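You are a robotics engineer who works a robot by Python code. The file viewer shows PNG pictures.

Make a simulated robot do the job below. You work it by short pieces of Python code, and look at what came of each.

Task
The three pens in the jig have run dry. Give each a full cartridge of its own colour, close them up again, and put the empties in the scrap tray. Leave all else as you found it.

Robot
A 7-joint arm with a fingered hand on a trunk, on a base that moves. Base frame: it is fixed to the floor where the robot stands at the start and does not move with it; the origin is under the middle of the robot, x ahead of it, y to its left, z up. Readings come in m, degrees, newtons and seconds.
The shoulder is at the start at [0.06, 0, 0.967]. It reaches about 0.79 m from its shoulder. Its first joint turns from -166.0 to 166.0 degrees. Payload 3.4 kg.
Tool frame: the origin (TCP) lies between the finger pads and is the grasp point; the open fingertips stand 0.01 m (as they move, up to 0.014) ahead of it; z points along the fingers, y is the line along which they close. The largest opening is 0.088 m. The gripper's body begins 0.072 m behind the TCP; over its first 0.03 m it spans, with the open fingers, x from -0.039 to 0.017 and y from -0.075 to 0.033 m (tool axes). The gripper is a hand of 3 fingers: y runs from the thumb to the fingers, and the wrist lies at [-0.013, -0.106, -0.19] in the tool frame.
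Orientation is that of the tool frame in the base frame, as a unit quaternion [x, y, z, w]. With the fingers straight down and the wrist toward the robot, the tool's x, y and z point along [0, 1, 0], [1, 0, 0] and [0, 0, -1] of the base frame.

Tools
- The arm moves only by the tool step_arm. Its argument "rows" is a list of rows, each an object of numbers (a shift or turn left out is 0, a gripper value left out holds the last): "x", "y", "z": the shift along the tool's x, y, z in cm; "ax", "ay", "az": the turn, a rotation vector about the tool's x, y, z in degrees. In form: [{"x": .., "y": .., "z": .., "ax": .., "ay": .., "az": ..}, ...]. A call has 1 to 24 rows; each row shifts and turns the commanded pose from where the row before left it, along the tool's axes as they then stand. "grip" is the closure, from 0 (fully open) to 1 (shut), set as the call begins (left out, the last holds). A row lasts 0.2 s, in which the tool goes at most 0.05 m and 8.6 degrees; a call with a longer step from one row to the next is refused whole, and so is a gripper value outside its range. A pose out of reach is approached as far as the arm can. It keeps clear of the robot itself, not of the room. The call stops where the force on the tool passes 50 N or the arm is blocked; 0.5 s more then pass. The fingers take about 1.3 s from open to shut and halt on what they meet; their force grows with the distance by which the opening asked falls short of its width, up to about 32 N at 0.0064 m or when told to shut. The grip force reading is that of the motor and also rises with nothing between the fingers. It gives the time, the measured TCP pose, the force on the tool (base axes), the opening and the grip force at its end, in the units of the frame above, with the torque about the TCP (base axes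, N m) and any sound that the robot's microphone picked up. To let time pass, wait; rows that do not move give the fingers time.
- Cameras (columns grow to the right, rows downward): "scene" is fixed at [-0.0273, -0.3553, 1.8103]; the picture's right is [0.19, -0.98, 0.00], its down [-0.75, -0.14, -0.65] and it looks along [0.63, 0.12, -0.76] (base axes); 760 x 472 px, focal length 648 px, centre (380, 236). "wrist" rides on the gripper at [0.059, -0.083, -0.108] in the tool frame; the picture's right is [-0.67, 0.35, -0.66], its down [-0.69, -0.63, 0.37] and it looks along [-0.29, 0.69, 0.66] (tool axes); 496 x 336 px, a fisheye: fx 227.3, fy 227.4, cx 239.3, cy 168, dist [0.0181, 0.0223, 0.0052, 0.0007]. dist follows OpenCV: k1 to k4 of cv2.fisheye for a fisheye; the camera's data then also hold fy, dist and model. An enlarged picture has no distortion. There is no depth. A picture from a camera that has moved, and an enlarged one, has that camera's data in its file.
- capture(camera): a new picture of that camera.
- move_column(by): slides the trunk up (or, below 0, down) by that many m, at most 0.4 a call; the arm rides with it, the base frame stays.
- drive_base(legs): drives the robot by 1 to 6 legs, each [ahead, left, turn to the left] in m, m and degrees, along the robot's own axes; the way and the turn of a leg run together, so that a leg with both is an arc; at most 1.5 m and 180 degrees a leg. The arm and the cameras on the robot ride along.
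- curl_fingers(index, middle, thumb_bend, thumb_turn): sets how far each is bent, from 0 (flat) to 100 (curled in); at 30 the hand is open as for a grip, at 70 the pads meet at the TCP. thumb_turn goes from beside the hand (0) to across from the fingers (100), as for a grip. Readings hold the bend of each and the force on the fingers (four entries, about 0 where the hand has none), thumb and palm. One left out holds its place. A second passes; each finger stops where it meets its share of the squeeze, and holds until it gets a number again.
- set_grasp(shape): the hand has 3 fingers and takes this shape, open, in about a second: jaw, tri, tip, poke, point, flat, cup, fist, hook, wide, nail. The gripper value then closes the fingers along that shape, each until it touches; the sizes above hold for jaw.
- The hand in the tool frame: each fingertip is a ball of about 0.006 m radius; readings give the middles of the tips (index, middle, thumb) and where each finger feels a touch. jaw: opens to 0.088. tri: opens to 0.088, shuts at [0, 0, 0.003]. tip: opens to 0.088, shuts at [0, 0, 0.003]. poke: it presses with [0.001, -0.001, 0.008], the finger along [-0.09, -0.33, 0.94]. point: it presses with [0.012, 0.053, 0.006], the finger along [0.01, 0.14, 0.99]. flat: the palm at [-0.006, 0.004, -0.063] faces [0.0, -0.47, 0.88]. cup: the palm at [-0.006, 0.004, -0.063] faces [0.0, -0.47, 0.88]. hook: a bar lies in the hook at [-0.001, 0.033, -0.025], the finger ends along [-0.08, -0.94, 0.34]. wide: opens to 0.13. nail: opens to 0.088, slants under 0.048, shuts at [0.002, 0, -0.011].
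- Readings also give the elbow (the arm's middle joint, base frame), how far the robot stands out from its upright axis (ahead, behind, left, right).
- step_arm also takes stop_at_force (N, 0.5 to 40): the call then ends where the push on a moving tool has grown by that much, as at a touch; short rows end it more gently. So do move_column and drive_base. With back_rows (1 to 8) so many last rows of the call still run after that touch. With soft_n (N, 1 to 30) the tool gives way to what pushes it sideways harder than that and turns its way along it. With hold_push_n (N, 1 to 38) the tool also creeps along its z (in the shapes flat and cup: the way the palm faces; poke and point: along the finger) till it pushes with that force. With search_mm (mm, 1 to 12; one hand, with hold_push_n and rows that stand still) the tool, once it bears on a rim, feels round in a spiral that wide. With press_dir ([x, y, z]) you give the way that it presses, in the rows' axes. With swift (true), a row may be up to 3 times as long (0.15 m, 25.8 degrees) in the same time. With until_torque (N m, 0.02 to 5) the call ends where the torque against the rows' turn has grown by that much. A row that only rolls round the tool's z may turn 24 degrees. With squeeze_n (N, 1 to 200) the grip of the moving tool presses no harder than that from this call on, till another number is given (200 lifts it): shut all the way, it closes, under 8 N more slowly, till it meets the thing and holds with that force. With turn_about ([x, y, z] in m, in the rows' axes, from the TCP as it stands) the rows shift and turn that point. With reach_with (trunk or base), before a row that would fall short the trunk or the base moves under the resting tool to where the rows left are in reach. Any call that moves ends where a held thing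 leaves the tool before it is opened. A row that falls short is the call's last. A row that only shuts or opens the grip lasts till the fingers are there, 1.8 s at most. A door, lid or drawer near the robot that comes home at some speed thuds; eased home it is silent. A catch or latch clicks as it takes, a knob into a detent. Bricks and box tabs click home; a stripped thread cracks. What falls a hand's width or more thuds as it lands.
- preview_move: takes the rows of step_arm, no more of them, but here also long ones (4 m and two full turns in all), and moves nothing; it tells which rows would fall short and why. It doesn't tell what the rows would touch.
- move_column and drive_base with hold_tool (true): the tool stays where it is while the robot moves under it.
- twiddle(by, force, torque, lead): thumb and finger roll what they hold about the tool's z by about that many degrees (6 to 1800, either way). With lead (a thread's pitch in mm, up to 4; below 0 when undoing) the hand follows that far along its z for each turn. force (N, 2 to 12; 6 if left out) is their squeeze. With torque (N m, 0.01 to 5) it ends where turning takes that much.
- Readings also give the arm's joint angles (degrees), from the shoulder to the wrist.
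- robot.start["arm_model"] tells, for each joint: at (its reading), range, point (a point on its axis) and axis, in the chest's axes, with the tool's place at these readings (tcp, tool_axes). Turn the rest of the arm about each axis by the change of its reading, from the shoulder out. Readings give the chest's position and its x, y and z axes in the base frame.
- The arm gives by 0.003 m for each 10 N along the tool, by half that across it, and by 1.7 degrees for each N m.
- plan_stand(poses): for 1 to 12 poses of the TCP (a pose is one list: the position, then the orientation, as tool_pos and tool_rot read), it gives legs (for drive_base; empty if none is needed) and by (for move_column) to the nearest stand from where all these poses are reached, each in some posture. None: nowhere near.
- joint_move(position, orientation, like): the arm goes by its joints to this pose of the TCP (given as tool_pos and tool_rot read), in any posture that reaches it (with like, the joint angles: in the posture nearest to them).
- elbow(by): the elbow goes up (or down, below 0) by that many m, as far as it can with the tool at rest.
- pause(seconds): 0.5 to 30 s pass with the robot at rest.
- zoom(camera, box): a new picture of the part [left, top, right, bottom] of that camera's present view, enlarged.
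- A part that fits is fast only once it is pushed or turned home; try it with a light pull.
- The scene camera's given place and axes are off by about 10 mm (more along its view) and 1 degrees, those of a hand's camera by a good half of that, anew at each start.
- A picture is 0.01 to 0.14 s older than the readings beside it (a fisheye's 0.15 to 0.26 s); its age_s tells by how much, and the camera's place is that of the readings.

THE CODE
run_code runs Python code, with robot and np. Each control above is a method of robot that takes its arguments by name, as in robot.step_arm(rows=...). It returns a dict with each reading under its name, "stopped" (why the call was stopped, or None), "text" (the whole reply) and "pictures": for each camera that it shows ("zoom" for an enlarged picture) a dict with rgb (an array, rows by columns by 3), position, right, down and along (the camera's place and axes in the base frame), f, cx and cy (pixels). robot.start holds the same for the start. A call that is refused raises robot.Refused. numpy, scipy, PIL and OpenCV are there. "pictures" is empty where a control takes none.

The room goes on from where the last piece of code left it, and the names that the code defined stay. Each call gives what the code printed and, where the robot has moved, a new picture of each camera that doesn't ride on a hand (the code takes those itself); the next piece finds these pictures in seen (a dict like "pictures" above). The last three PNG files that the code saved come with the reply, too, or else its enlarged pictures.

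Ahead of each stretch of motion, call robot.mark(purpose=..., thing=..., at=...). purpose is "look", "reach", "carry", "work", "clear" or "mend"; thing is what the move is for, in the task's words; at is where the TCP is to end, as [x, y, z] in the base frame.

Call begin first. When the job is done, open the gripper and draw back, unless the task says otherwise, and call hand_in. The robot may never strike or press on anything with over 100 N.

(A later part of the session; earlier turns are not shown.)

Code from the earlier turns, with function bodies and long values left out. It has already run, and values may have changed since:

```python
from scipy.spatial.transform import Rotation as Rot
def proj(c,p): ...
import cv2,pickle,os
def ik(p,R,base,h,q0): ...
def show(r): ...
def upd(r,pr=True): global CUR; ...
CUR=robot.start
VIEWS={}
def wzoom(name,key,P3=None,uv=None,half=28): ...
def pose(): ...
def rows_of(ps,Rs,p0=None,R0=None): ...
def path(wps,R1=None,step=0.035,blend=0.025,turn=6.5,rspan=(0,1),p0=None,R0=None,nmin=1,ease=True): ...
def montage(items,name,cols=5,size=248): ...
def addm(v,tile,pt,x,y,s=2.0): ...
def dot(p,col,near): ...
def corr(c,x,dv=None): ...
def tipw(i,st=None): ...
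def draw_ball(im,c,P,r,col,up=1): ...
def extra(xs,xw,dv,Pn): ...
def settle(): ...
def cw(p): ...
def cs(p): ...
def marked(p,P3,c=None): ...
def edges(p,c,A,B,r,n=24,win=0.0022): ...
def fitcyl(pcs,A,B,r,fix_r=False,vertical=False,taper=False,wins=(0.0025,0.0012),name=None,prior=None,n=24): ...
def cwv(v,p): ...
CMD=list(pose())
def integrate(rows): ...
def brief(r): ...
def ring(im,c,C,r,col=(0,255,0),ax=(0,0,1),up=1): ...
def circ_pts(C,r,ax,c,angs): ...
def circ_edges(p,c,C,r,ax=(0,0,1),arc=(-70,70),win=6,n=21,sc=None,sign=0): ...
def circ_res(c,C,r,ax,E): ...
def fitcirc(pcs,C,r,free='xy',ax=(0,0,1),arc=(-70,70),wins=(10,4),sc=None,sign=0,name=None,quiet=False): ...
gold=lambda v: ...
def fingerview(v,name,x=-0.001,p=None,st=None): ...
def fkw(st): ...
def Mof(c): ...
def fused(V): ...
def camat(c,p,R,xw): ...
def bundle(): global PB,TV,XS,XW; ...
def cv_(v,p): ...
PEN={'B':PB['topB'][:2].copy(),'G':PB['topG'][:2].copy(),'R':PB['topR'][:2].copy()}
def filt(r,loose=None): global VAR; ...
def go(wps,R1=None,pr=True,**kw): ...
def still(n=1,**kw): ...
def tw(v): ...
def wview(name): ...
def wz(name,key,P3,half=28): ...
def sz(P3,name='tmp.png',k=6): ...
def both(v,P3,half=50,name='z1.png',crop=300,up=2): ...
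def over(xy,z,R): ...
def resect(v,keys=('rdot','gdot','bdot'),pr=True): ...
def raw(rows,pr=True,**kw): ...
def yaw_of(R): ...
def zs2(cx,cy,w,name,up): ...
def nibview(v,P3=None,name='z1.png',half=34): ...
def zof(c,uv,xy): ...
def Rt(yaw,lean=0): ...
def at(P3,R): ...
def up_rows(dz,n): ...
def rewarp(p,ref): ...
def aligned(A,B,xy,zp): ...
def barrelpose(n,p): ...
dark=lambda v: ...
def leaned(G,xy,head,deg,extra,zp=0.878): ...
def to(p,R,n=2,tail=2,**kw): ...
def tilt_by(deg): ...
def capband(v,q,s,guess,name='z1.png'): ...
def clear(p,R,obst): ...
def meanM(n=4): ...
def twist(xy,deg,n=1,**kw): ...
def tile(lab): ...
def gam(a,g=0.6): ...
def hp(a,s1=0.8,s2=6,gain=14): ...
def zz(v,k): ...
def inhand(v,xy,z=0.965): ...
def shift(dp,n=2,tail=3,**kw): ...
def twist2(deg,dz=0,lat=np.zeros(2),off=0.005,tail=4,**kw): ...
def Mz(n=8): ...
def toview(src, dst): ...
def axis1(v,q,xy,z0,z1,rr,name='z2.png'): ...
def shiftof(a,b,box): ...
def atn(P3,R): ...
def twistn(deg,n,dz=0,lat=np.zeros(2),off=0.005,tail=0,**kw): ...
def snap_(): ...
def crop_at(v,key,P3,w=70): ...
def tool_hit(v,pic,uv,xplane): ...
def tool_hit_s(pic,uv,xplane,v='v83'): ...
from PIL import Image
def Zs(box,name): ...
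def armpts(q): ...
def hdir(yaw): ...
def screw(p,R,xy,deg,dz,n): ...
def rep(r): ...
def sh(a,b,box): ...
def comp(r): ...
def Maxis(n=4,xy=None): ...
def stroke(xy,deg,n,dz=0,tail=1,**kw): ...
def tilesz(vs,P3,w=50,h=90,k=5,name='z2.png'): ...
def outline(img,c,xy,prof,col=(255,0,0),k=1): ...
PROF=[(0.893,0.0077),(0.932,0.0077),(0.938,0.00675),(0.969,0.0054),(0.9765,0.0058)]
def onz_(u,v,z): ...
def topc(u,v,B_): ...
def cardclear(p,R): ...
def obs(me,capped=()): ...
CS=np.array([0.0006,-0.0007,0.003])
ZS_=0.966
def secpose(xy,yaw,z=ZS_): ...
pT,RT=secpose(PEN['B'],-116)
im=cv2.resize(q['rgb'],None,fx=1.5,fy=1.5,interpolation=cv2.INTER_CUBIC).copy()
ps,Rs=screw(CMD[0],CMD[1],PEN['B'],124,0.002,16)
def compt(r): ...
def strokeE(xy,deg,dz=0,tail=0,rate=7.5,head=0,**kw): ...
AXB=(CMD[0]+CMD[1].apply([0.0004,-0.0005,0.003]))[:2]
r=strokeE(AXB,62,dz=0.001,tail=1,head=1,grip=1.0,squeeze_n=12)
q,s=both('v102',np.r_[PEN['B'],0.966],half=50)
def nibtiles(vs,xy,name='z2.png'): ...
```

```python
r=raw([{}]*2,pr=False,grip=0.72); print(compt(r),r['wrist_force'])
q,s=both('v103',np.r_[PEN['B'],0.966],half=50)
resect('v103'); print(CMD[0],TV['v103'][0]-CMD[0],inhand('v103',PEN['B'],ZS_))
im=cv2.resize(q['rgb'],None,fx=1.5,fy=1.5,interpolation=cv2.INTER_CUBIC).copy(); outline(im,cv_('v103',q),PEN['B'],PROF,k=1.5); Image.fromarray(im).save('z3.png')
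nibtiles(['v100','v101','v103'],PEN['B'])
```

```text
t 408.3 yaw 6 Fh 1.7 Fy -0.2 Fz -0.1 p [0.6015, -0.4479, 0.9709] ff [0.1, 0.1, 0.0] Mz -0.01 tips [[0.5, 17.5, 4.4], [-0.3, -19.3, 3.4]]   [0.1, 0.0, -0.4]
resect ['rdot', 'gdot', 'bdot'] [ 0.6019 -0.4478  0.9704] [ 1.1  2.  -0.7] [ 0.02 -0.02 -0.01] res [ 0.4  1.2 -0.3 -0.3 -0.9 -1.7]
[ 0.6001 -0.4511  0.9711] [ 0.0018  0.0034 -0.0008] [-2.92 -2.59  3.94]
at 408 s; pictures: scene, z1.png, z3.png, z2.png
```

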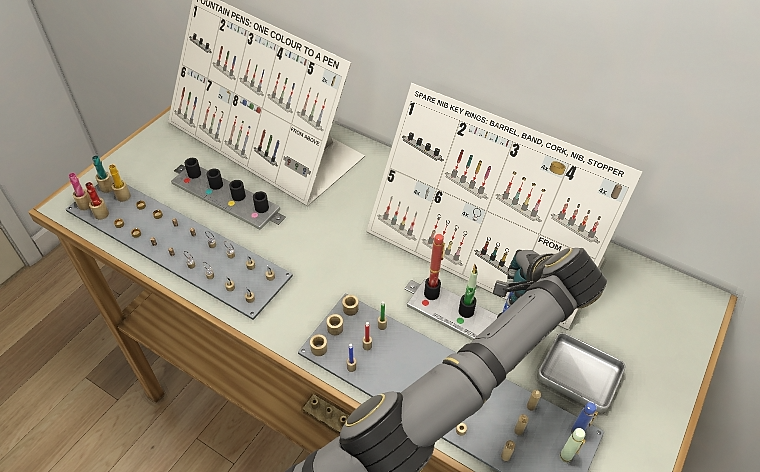

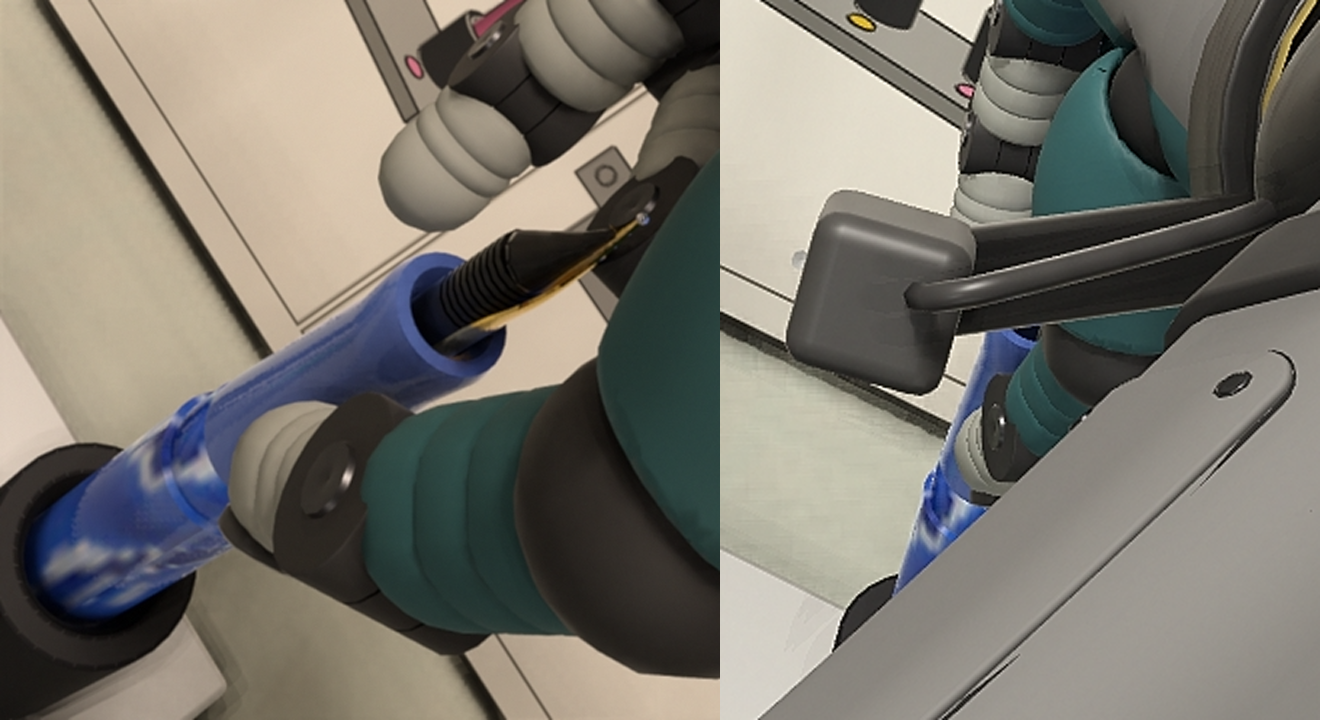

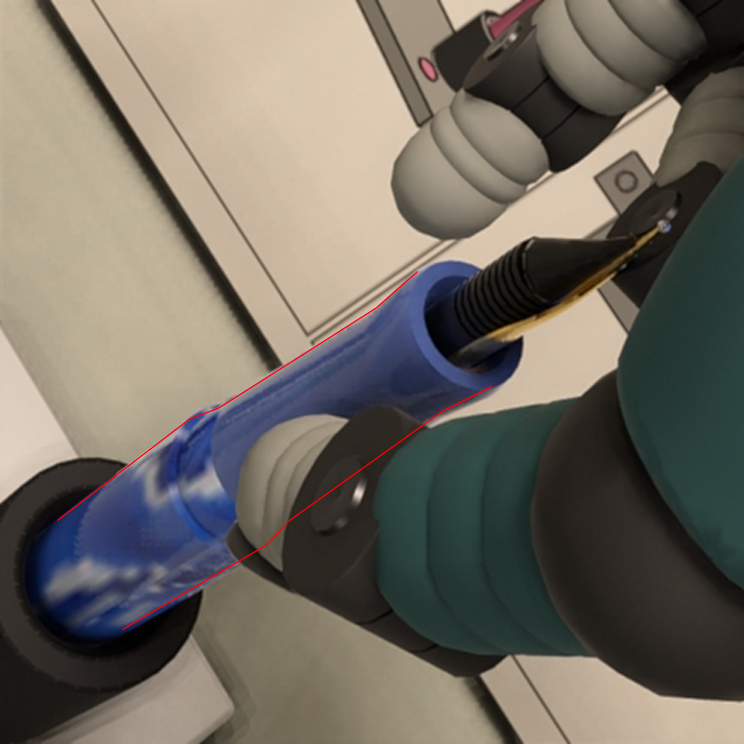

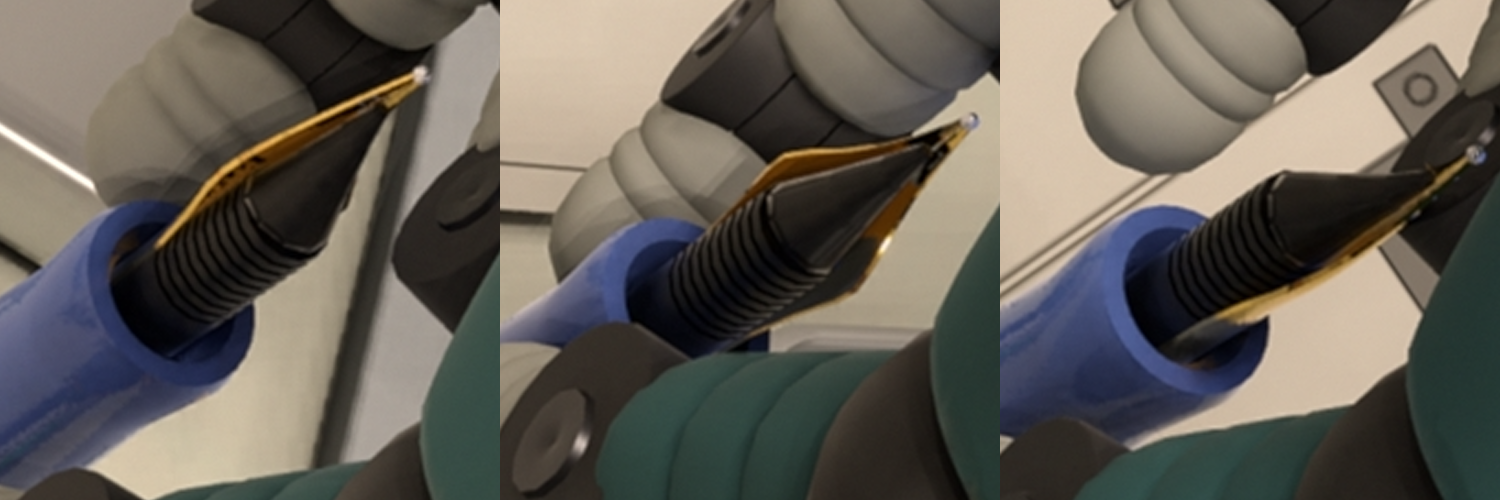

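```python
def arc(xy,yaw1,lean1,z1,C1,rate=7.5,extra=np.zeros(3)):
    """turn about the pen's axis to a new yaw, lean and height; the pinch point stays on the axis"""
    R0=CMD[1]; y0=yaw_of(R0); l0=np.degrees(np.arctan2(R0.apply([0,0,1])@hdir(y0),-R0.apply([0,0,1])[2])); P0=CMD[0]+R0.apply(C1); P1=np.r_[xy,z1]+extra
    n=int(np.ceil(max(np.hypot(yaw1-y0,lean1-l0)/rate,np.linalg.norm(P1-P0)/0.012)+1)); w=np.ones(n); w[0]=0.55; w[-1]=0.45; xs=np.cumsum(w)/w.sum()
    dR0=R0*Rt(y0,l0).inv(); ps,Rs=[],[]
    for x in xs:
        R=Rot.from_rotvec(dR0.as_rotvec()*(1-x))*Rt(y0+(yaw1-y0)*x,l0+(lean1-l0)*x); ps.append(P0+(P1-P0)*x-R.apply(C1)); Rs.append(R)
    return rows_of(ps,Rs,CMD[0],CMD[1])
def run(rows,tail=1,head=0,fil=True,**kw):
    r=raw([{}]*head+rows+[{}]*tail,pr=False,**kw); print(compt(r))
    if fil: e,er=filt(r); print('   reading-cmd',np.round(e,1),np.round(er,2))
    return r
def look(v,xy,z,half=50,zi=None,draw=True):
    q,s=both(v,np.r_[xy,z],half=half); resect(v); p,R=TV[v]; y=yaw_of(R); d=(np.r_[xy,0]-p)*[1,1,0]
    print(v,'TV-CMD',np.round((p-CMD[0])*1000,1),'inhand',inhand(v,xy,z if zi is None else zi))
    if draw:
        im=cv2.resize(q['rgb'],None,fx=1.5,fy=1.5,interpolation=cv2.INTER_CUBIC).copy(); outline(im,cv_(v,q),xy,PROF,k=1.5); Image.fromarray(im).save('z3.png')
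    return q,s
robot.mark(purpose='reach',thing='grip section of the blue pen',at=(np.r_[PEN['B'],0.948]-Rt(-114,20).apply(CS)).round(4).tolist())
r=run(arc(PEN['B'],-114,20,0.948,CS),tail=2)
q,s=look('v104',PEN['B'],0.96,zi=0.948)
```

```text
t 412.4 yaw -114 Fh -0.1 Fy 0.2 Fz 0.2 p [0.598, -0.4497, 0.9504] ff [0.1, 0.1, 0.0] Mz -0.03 tips [[0.5, 17.5, 4.4], [-0.3, -19.3, 3.4]]  
   reading-cmd [ 0.2  0.5 -0.2] [-0.06  0.1  -0.17]
resect ['bdot'] [ 0.598  -0.4491  0.9505] [ 0.2  0.8 -0.3] [ 0.02 -0.01 -0.  ] res [-0.2  0.5]
v104 TV-CMD [ 0.1  1.  -0.1] inhand [0.9  0.37 3.  ]
at 412 s; pictures: scene, z1.png, z3.png
```

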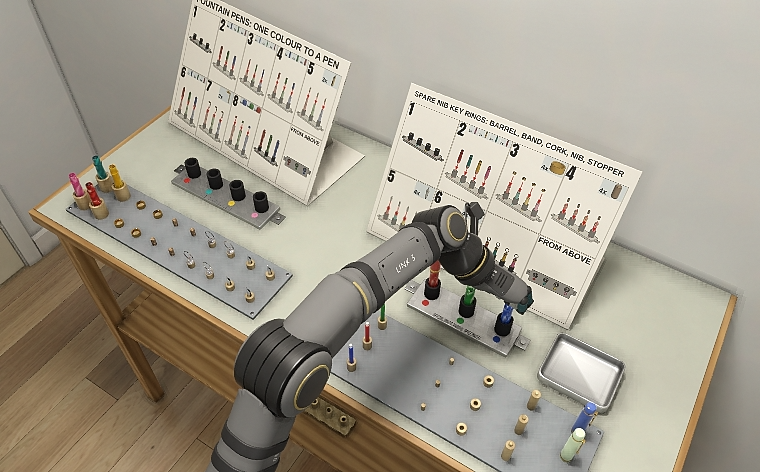

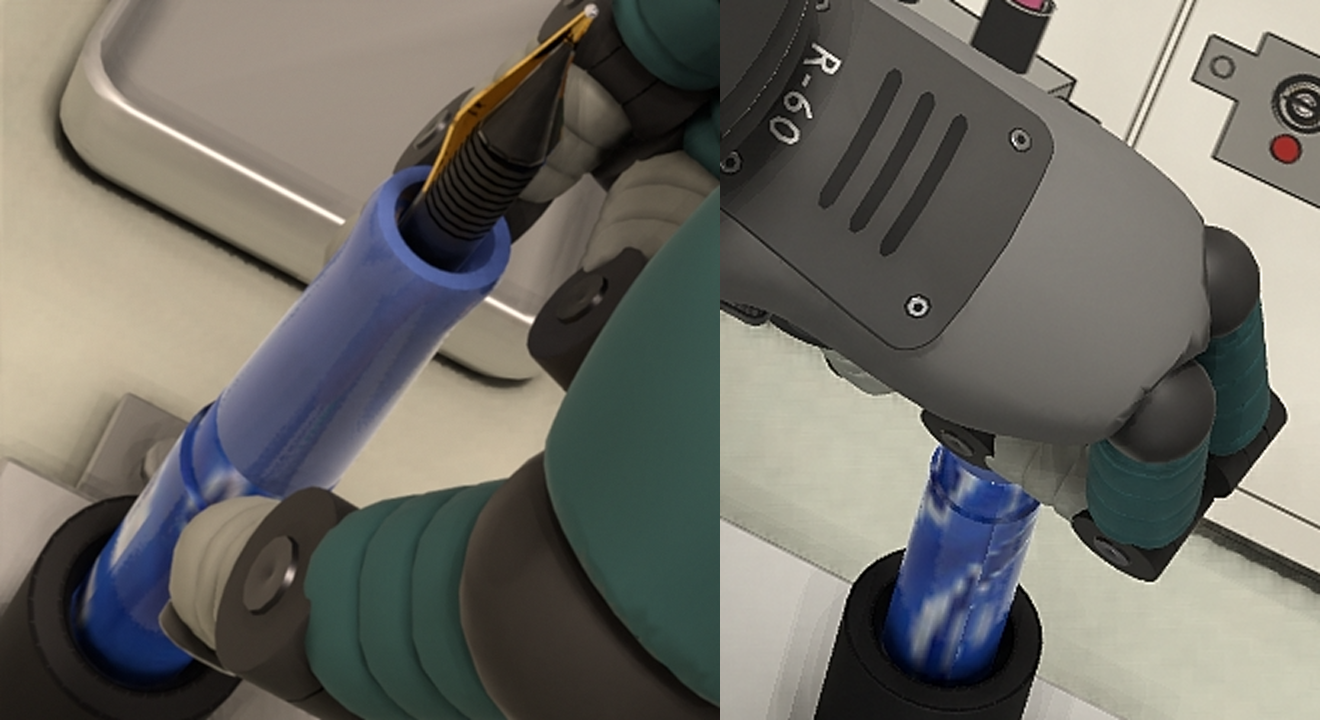

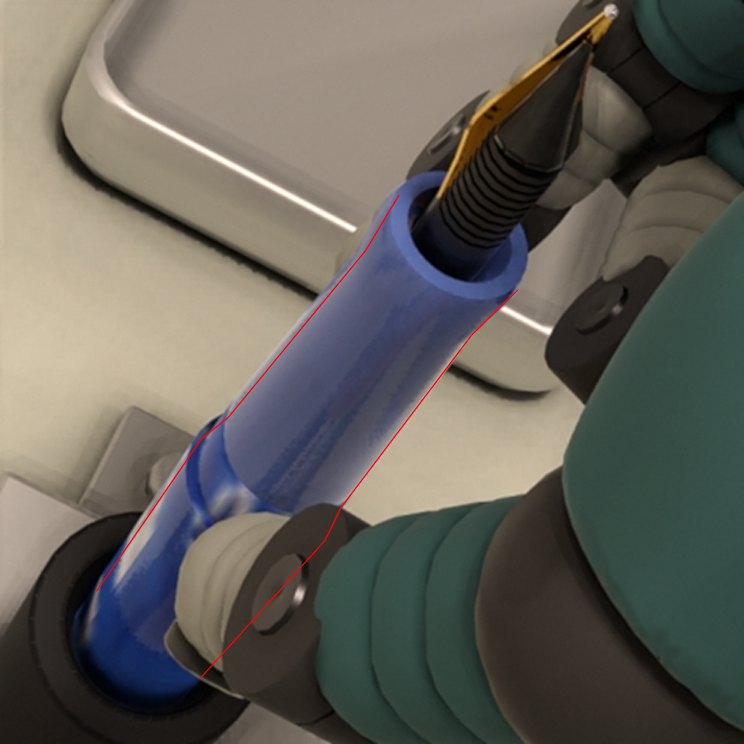

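```python
def twistrows(xy,deg,dz=0,bias=0,rate=7.5,nb=4):
    """turn about the pen's axis; bias (m) shifts the hand along its own forward line during the first rows"""
    n=int(np.ceil(abs(deg)/rate+1)); w=np.ones(n); w[0]=0.55; w[-1]=0.45; xs=np.cumsum(w)/w.sum(); Pv=np.r_[xy,0]; ps,Rs=[],[]; h0=hdir(yaw_of(CMD[1]))
    for i,x in enumerate(xs):
        dR=Rot.from_euler('z',deg*x,degrees=True); ps.append(Pv+dR.apply(CMD[0]-Pv+h0*bias*min((i+1)/nb,1))+[0,0,dz*x]); Rs.append(dR*CMD[1])
    return rows_of(ps,Rs,CMD[0],CMD[1])
ty=CMD[1].apply([0,1,0])
robot.mark(purpose='work',thing='grip section of the blue pen',at=CMD[0].round(4).tolist())
r=shift(0.0008*ty,n=1,tail=4,pr=False,grip=1.0,squeeze_n=18); print(compt(r))
AX=PEN['B']-(TV['v104'][0]-CMD[0]+0.0008*ty)[:2]*0.5
r=run(twistrows(AX,36,bias=-0.0008),fil=False,tail=1)
q,s=both('v105',np.r_[PEN['B'],0.96],half=50)
nibtiles(['v104','v105'],PEN['B'])
```

```text
t 414.6 yaw -114 Fh -2.6 Fy 1.0 Fz 0.2 p [0.5957, -0.4501, 0.951] ff [18.1, 0.0, 16.8] Mz -0.04 tips [[1.2, 8.6, 3.7], [0.4, -9.8, 2.7]]  
t 416.6 yaw -78 Fh -1.9 Fy 1.4 Fz 0.1 p [0.5967, -0.4517, 0.9506] ff [10.5, 0.0, 9.5] Mz 0.0 tips [[1.2, 8.6, 3.7], [0.2, -11.4, 2.5]]
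at 417 s; pictures: scene, z1.png, z2.png
```

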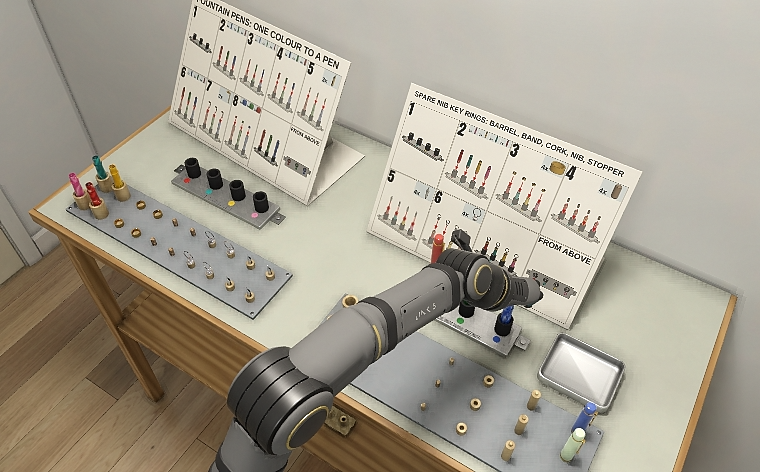

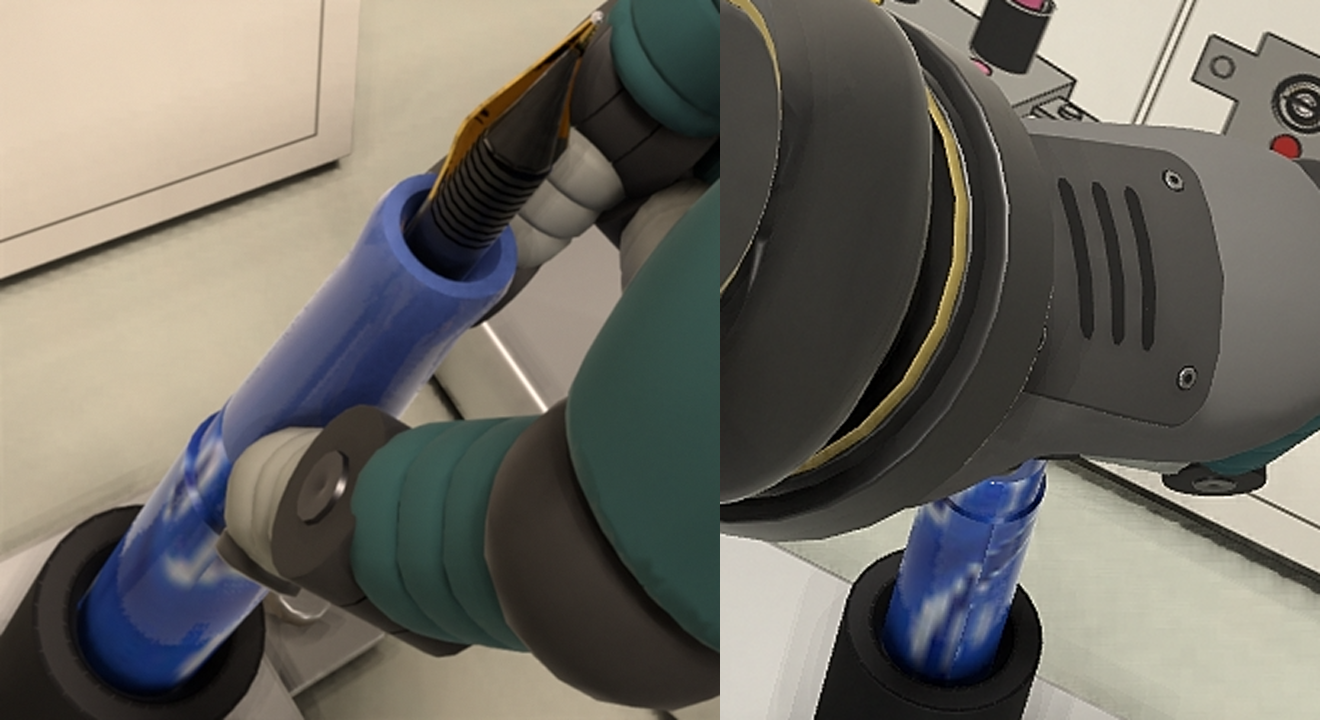

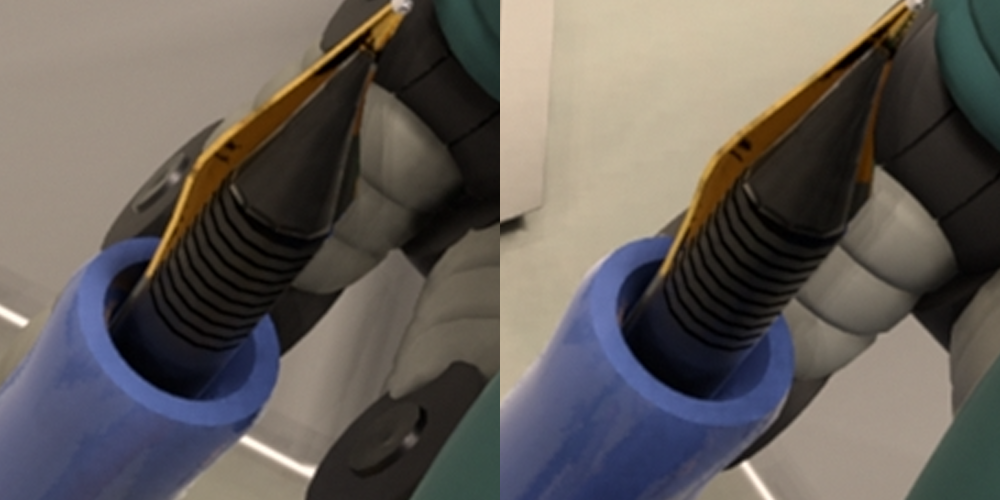

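```python
rows=twistrows(AX,84,dz=0.0008,bias=0.0005); print(robot.preview_move(rows=rows)['text'].split('\n')[0])
robot.mark(purpose='work',thing='grip section of the blue pen',at=(np.r_[PEN['B'],0.949]-Rt(6,20).apply(CS)).round(4).tolist())
r=run(rows,fil=False,tail=2)
q,s=look('v106',PEN['B'],0.96,zi=0.948)
nibtiles(['v104','v105','v106'],PEN['B'])
```

```text
every row is in reach
t 420.1 yaw 6 Fh -6.8 Fy 2.4 Fz -0.1 p [0.5991, -0.4542, 0.9508] ff [20.7, 0.1, 16.3] Mz -0.06 tips [[1.2, 8.6, 3.7], [0.9, -10.3, 1.1]]  
resect ['rdot', 'gdot', 'bdot'] [ 0.6001 -0.453   0.9511] [ 0.2  0.2 -0.2] [-0.   -0.   -0.03] res [ 0.6  0.2 -0.1 -0.2 -0.5 -0. ]
v106 TV-CMD [-0.4 -0.4 -0.2] inhand [ 1.66 -0.37  3.91]
at 420 s; pictures: scene, z1.png, z3.png, z2.png
```

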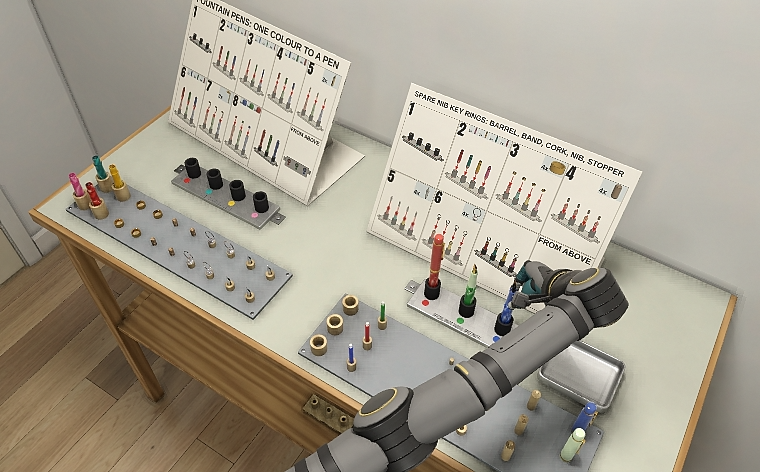

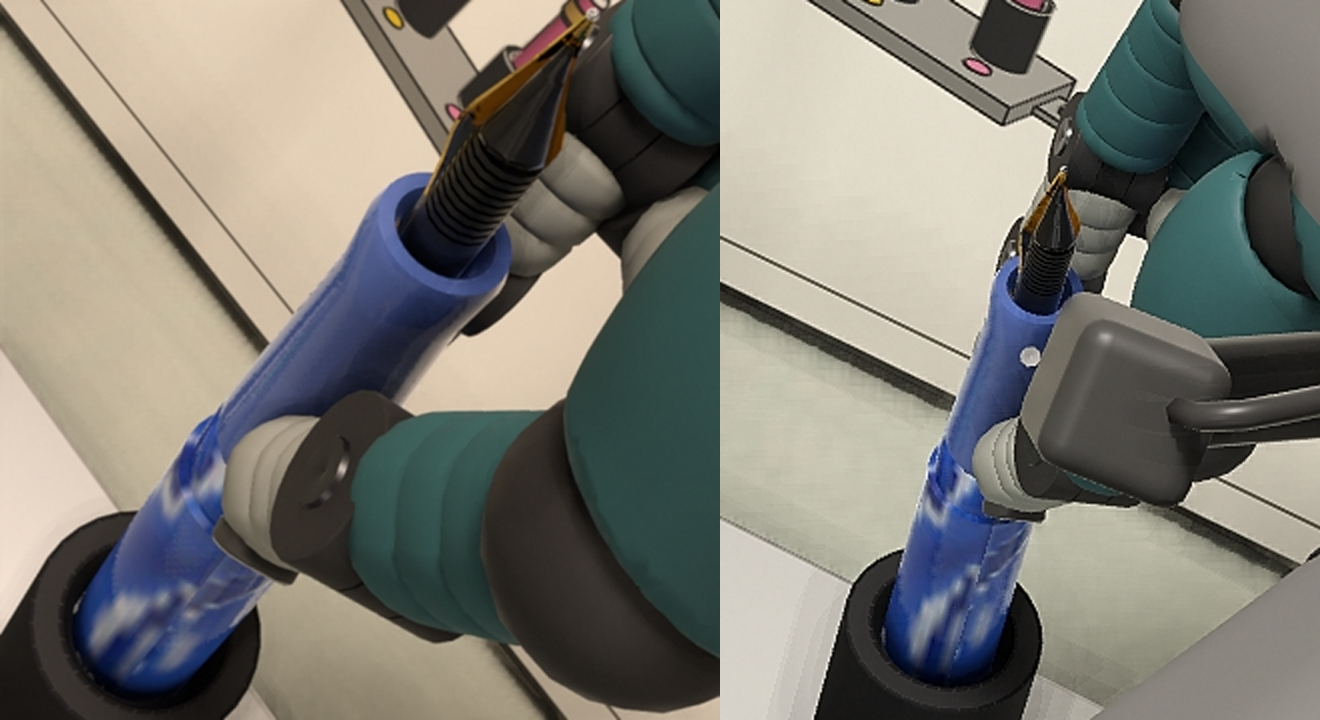

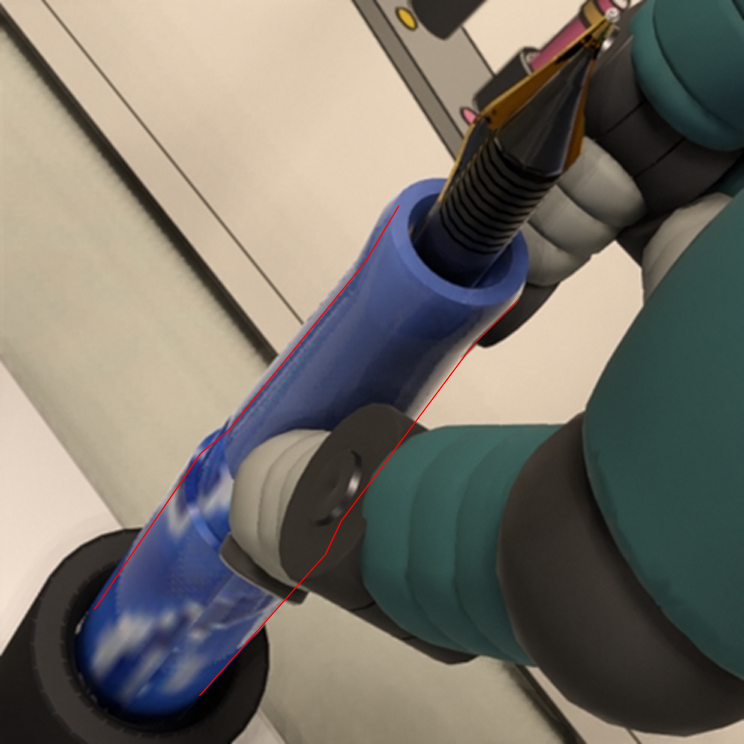

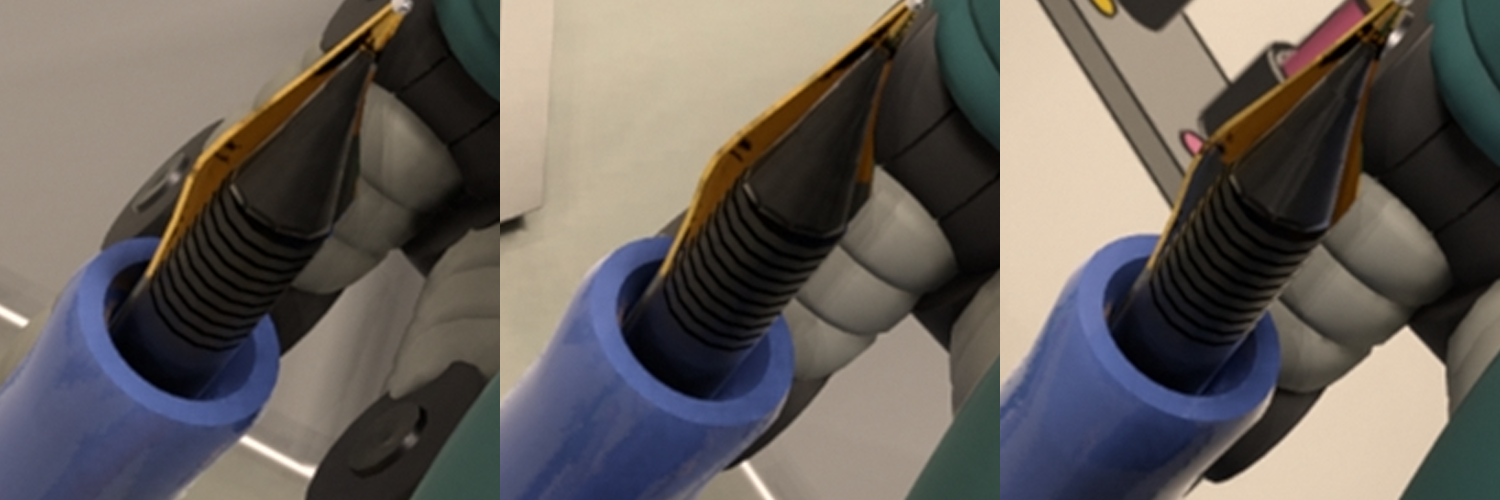

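```python
CS2=np.array([0.0002,-0.0007,0.003])
robot.mark(purpose='work',thing='grip section of the blue pen',at=(np.r_[PEN['B'],0.9485]-Rt(-120,20).apply(CS2)).round(4).tolist())
r=run(arc(PEN['B'],-120,20,0.9485,CS2),head=1,tail=2,grip=0.76)
q,s=look('v107',PEN['B'],0.96,zi=0.9485)
a=axis1('v107',q,PEN['B'],0.95,0.968,(0.0063,0.0055)); print('edge inhand',inhand('v107',a,0.9485))
```

```text
t 426.3 yaw -120 Fh -0.2 Fy 0.0 Fz -0.1 p [0.5984, -0.4494, 0.9493] ff [0.1, 0.0, 0.0] Mz 0.02 tips [[-0.4, 17.2, 4.1], [-0.4, -17.5, 1.6]]  
   reading-cmd [ 0.3  0.8 -2. ] [-0.14  0.    0.07]
resect ['bdot'] [ 0.5983 -0.449   0.9503] [ 0.1  1.  -0.3] [ 0.02 -0.   -0.  ] res [-0.1  0.6]
v107 TV-CMD [ 0.1  1.  -0.5] inhand [0.92 0.43 2.25]
fit [ 0.5996 -0.4503  0.95  ] [ 0.5996 -0.4503  0.968 ] dia mm [12.5697 10.9544] n 48 inl 36 tilt [0. 0.]
edge inhand [1.07 0.46 2.31]
at 426 s; pictures: scene, z1.png, z3.png, z2.png
```

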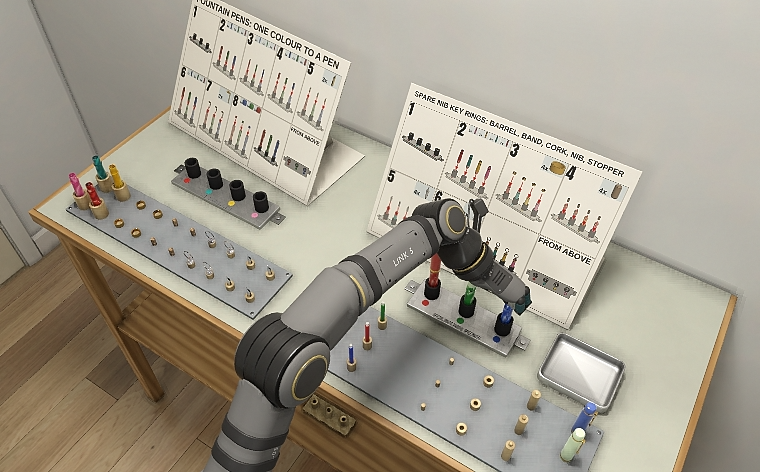

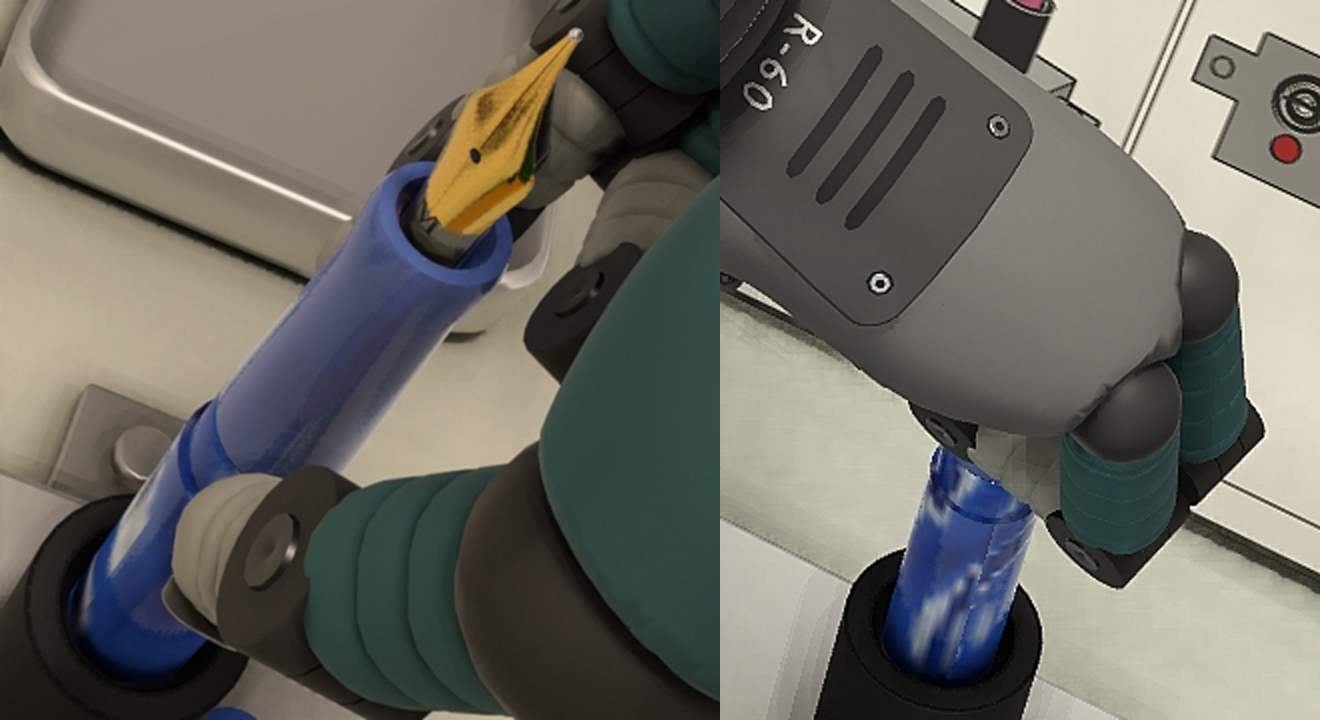

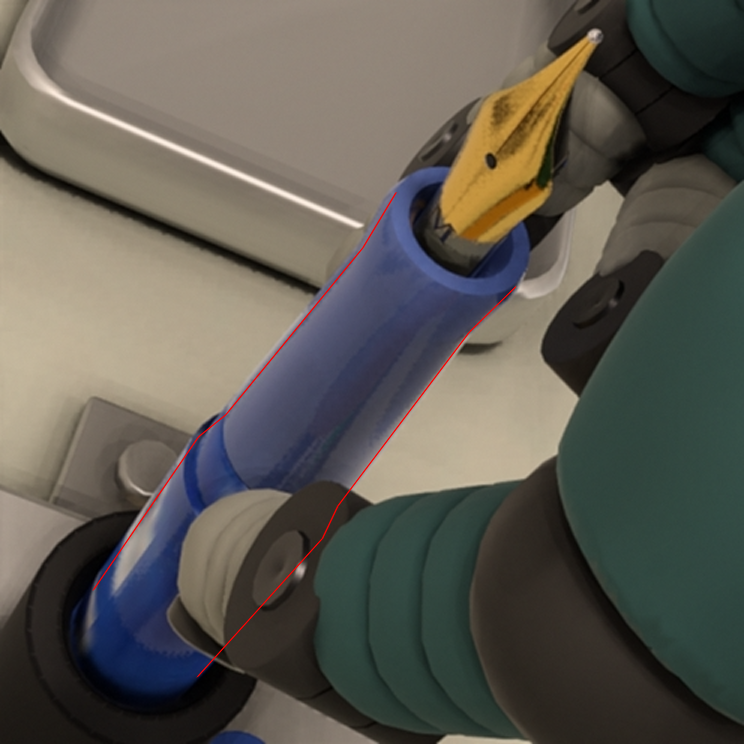

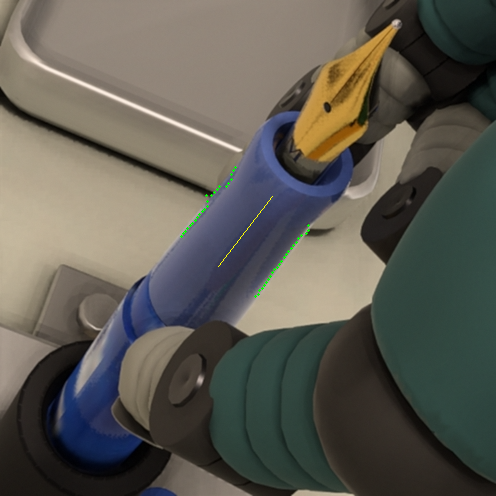

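```python
def pinch(v,xy,z,C=np.array([0.0005,-0.0005,0.003]),N=16,gain=1.0,pr=True):
    """centre the tips on the axis as measured in view v, while closing; returns the axis in commanded coordinates"""
    p,R=TV[v]; d=np.r_[xy,z]-(p+R.apply(C)); d[2]=0; AXc=np.array(xy)-(p-CMD[0])[:2]
    r=shift(d*gain,n=1,tail=3,pr=False,grip=1.0,squeeze_n=N)
    if pr: print('shift',np.round(d*1000,1),compt(r))
    return AXc
robot.mark(purpose='work',thing='grip section of the blue pen',at=(np.r_[PEN['B'],0.95]-Rt(8,20).apply(CS)).round(4).tolist())
AX=pinch('v107',PEN['B'],0.9485,N=16)
r=run(twistrows(AX,128,dz=0.003),fil=False,tail=2)
q,s=look('v108',PEN['B'],0.96,zi=0.9485)
nibtiles(['v107','v108'],PEN['B'])
```

```text
shift [-0.3 -0.9  0. ] t 428.1 yaw -120 Fh 0.3 Fy -0.6 Fz 0.0 p [0.5991, -0.4512, 0.9508] ff [15.5, 0.0, 16.4] Mz 0.0 tips [[1.0, 7.7, 3.7], [0.0, -11.9, 1.8]]  
t 432.5 yaw 5 Fh -0.9 Fy 4.2 Fz -0.2 p [0.5992, -0.4537, 0.9527] ff [16.2, 0.0, 11.5] Mz -0.03 tips [[0.4, 9.9, 3.3], [0.8, -8.2, 1.4]]  
resect ['rdot', 'gdot', 'bdot'] [ 0.5996 -0.4531  0.9529] [ 0.2  0.3 -0.3] [-0.01 -0.   -0.01] res [ 0.3  0.4  0.  -0.  -0.4 -0.3]
v108 TV-CMD [-0.5 -0.5 -0.9] inhand [1.22 0.17 5.13]
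at 433 s; pictures: scene, z1.png, z3.png, z2.png
```

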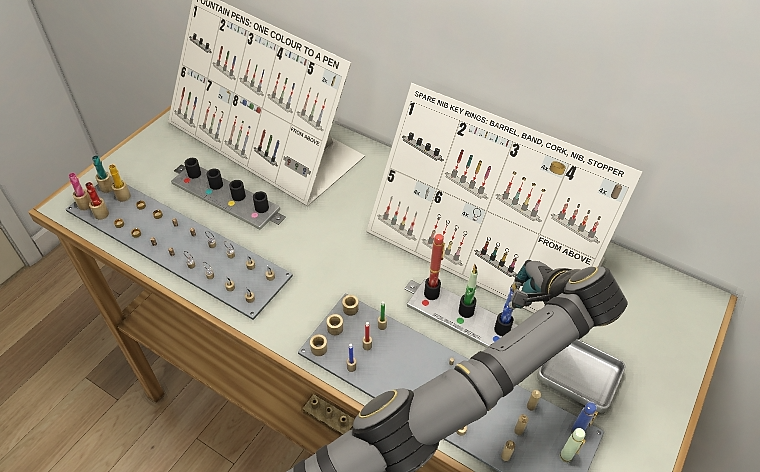

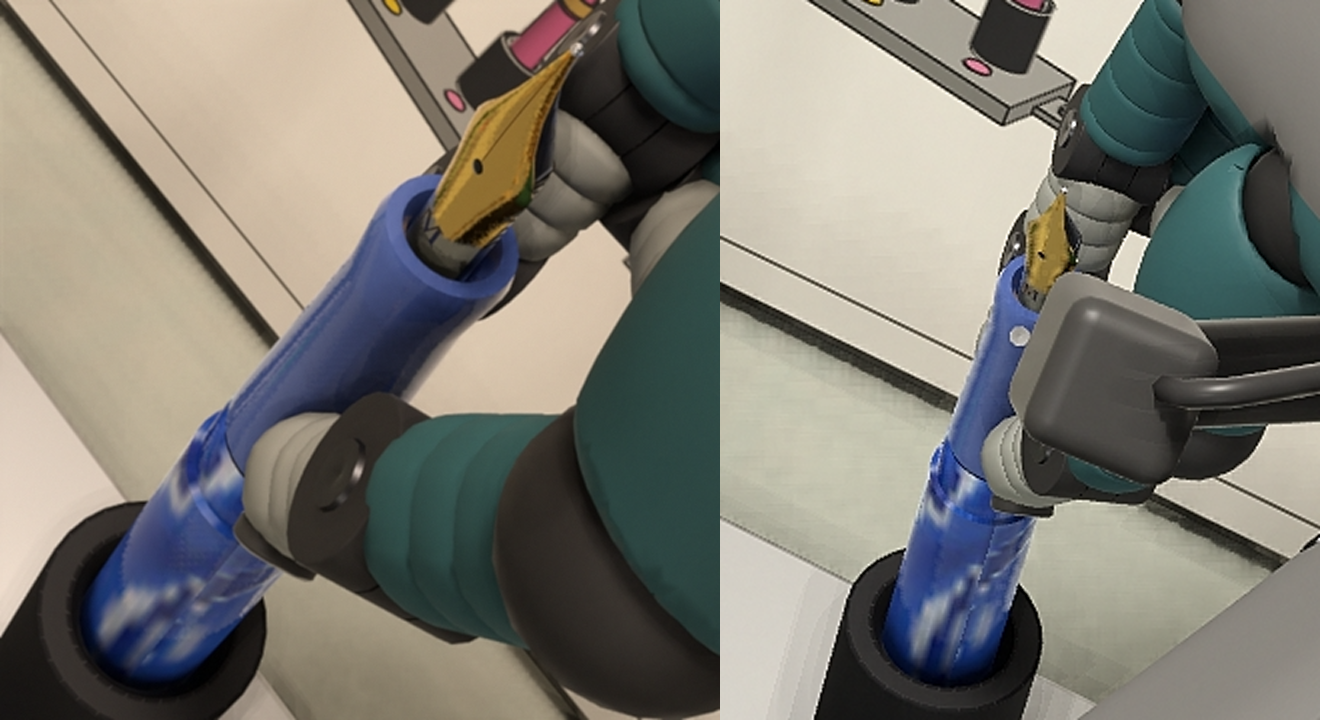

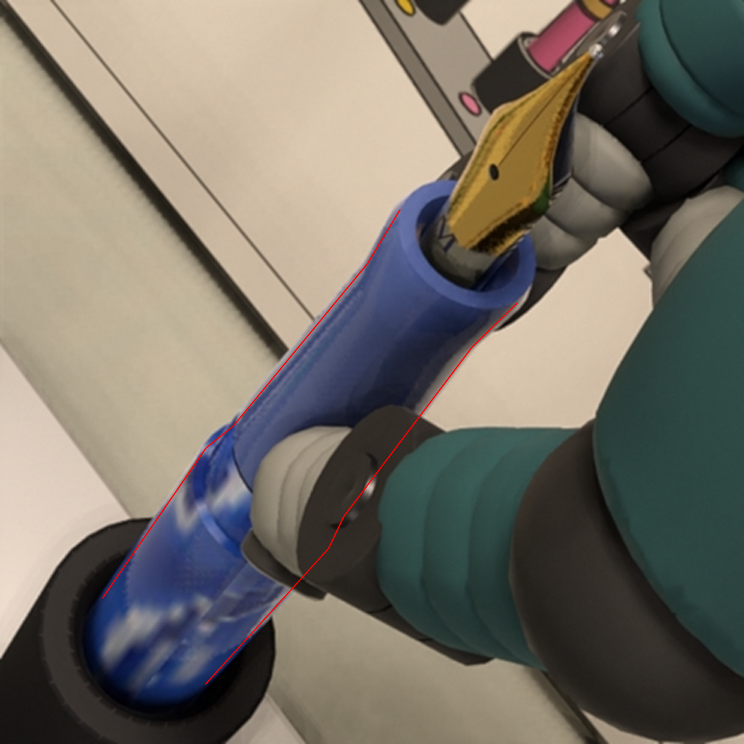

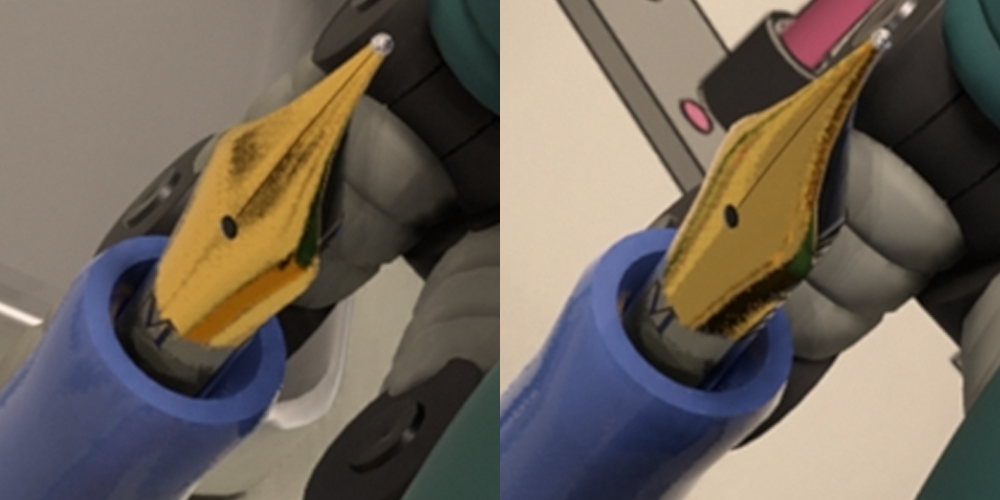

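```python
print(CUR['joint angles'],yaw_of(pose()[1]),yaw_of(CMD[1]))
robot.mark(purpose='work',thing='grip section of the blue pen',at=(np.r_[PEN['B'],0.949]-Rt(-120,20).apply(CS2)).round(4).tolist())
r=run(arc(PEN['B']-[0.0002,0.0009],-120,20,0.949,CS2),head=1,tail=2,grip=0.76)
q,s=look('v109',PEN['B'],0.96,zi=0.949)
a=axis1('v109',q,PEN['B'],0.95,0.968,(0.0063,0.0055)); print('edge inhand',inhand('v109',a,0.949)); print(yaw_of(pose()[1]),yaw_of(CMD[1]))
```

```text
[56.0, 66.0, 40.1, 18.2, 2.7, 86.3, -40.3] 4.820846494991954 8.014625614093887
t 438.8 yaw -123 Fh -0.2 Fy 0.2 Fz -0.0 p [0.595, -0.4495, 0.9513] ff [0.0, 0.0, 0.1] Mz 0.05 tips [[0.2, 15.5, 2.8], [-0.3, -16.7, 2.4]]  
   reading-cmd [-2.9  1.6 -0.4] [ 0.12  0.14 -3.26]
resect ['bdot'] [ 0.5961 -0.4494  0.9509] [-0.2  0.9 -0.1] [ 0.02  0.   -0.  ] res [0.2 0.5]
v109 TV-CMD [-1.2  1.4 -0.7] inhand [ 2.44 -1.15  2.92]
fit [ 0.6    -0.4507  0.95  ] [ 0.6    -0.4507  0.968 ] dia mm [12.5767 11.2562] n 48 inl 38 tilt [0. 0.]
edge inhand [ 3.05 -1.03  3.14]
-123.2593182920386 -123.2593182920386
at 439 s; pictures: scene, z1.png, z3.png, z2.png
```

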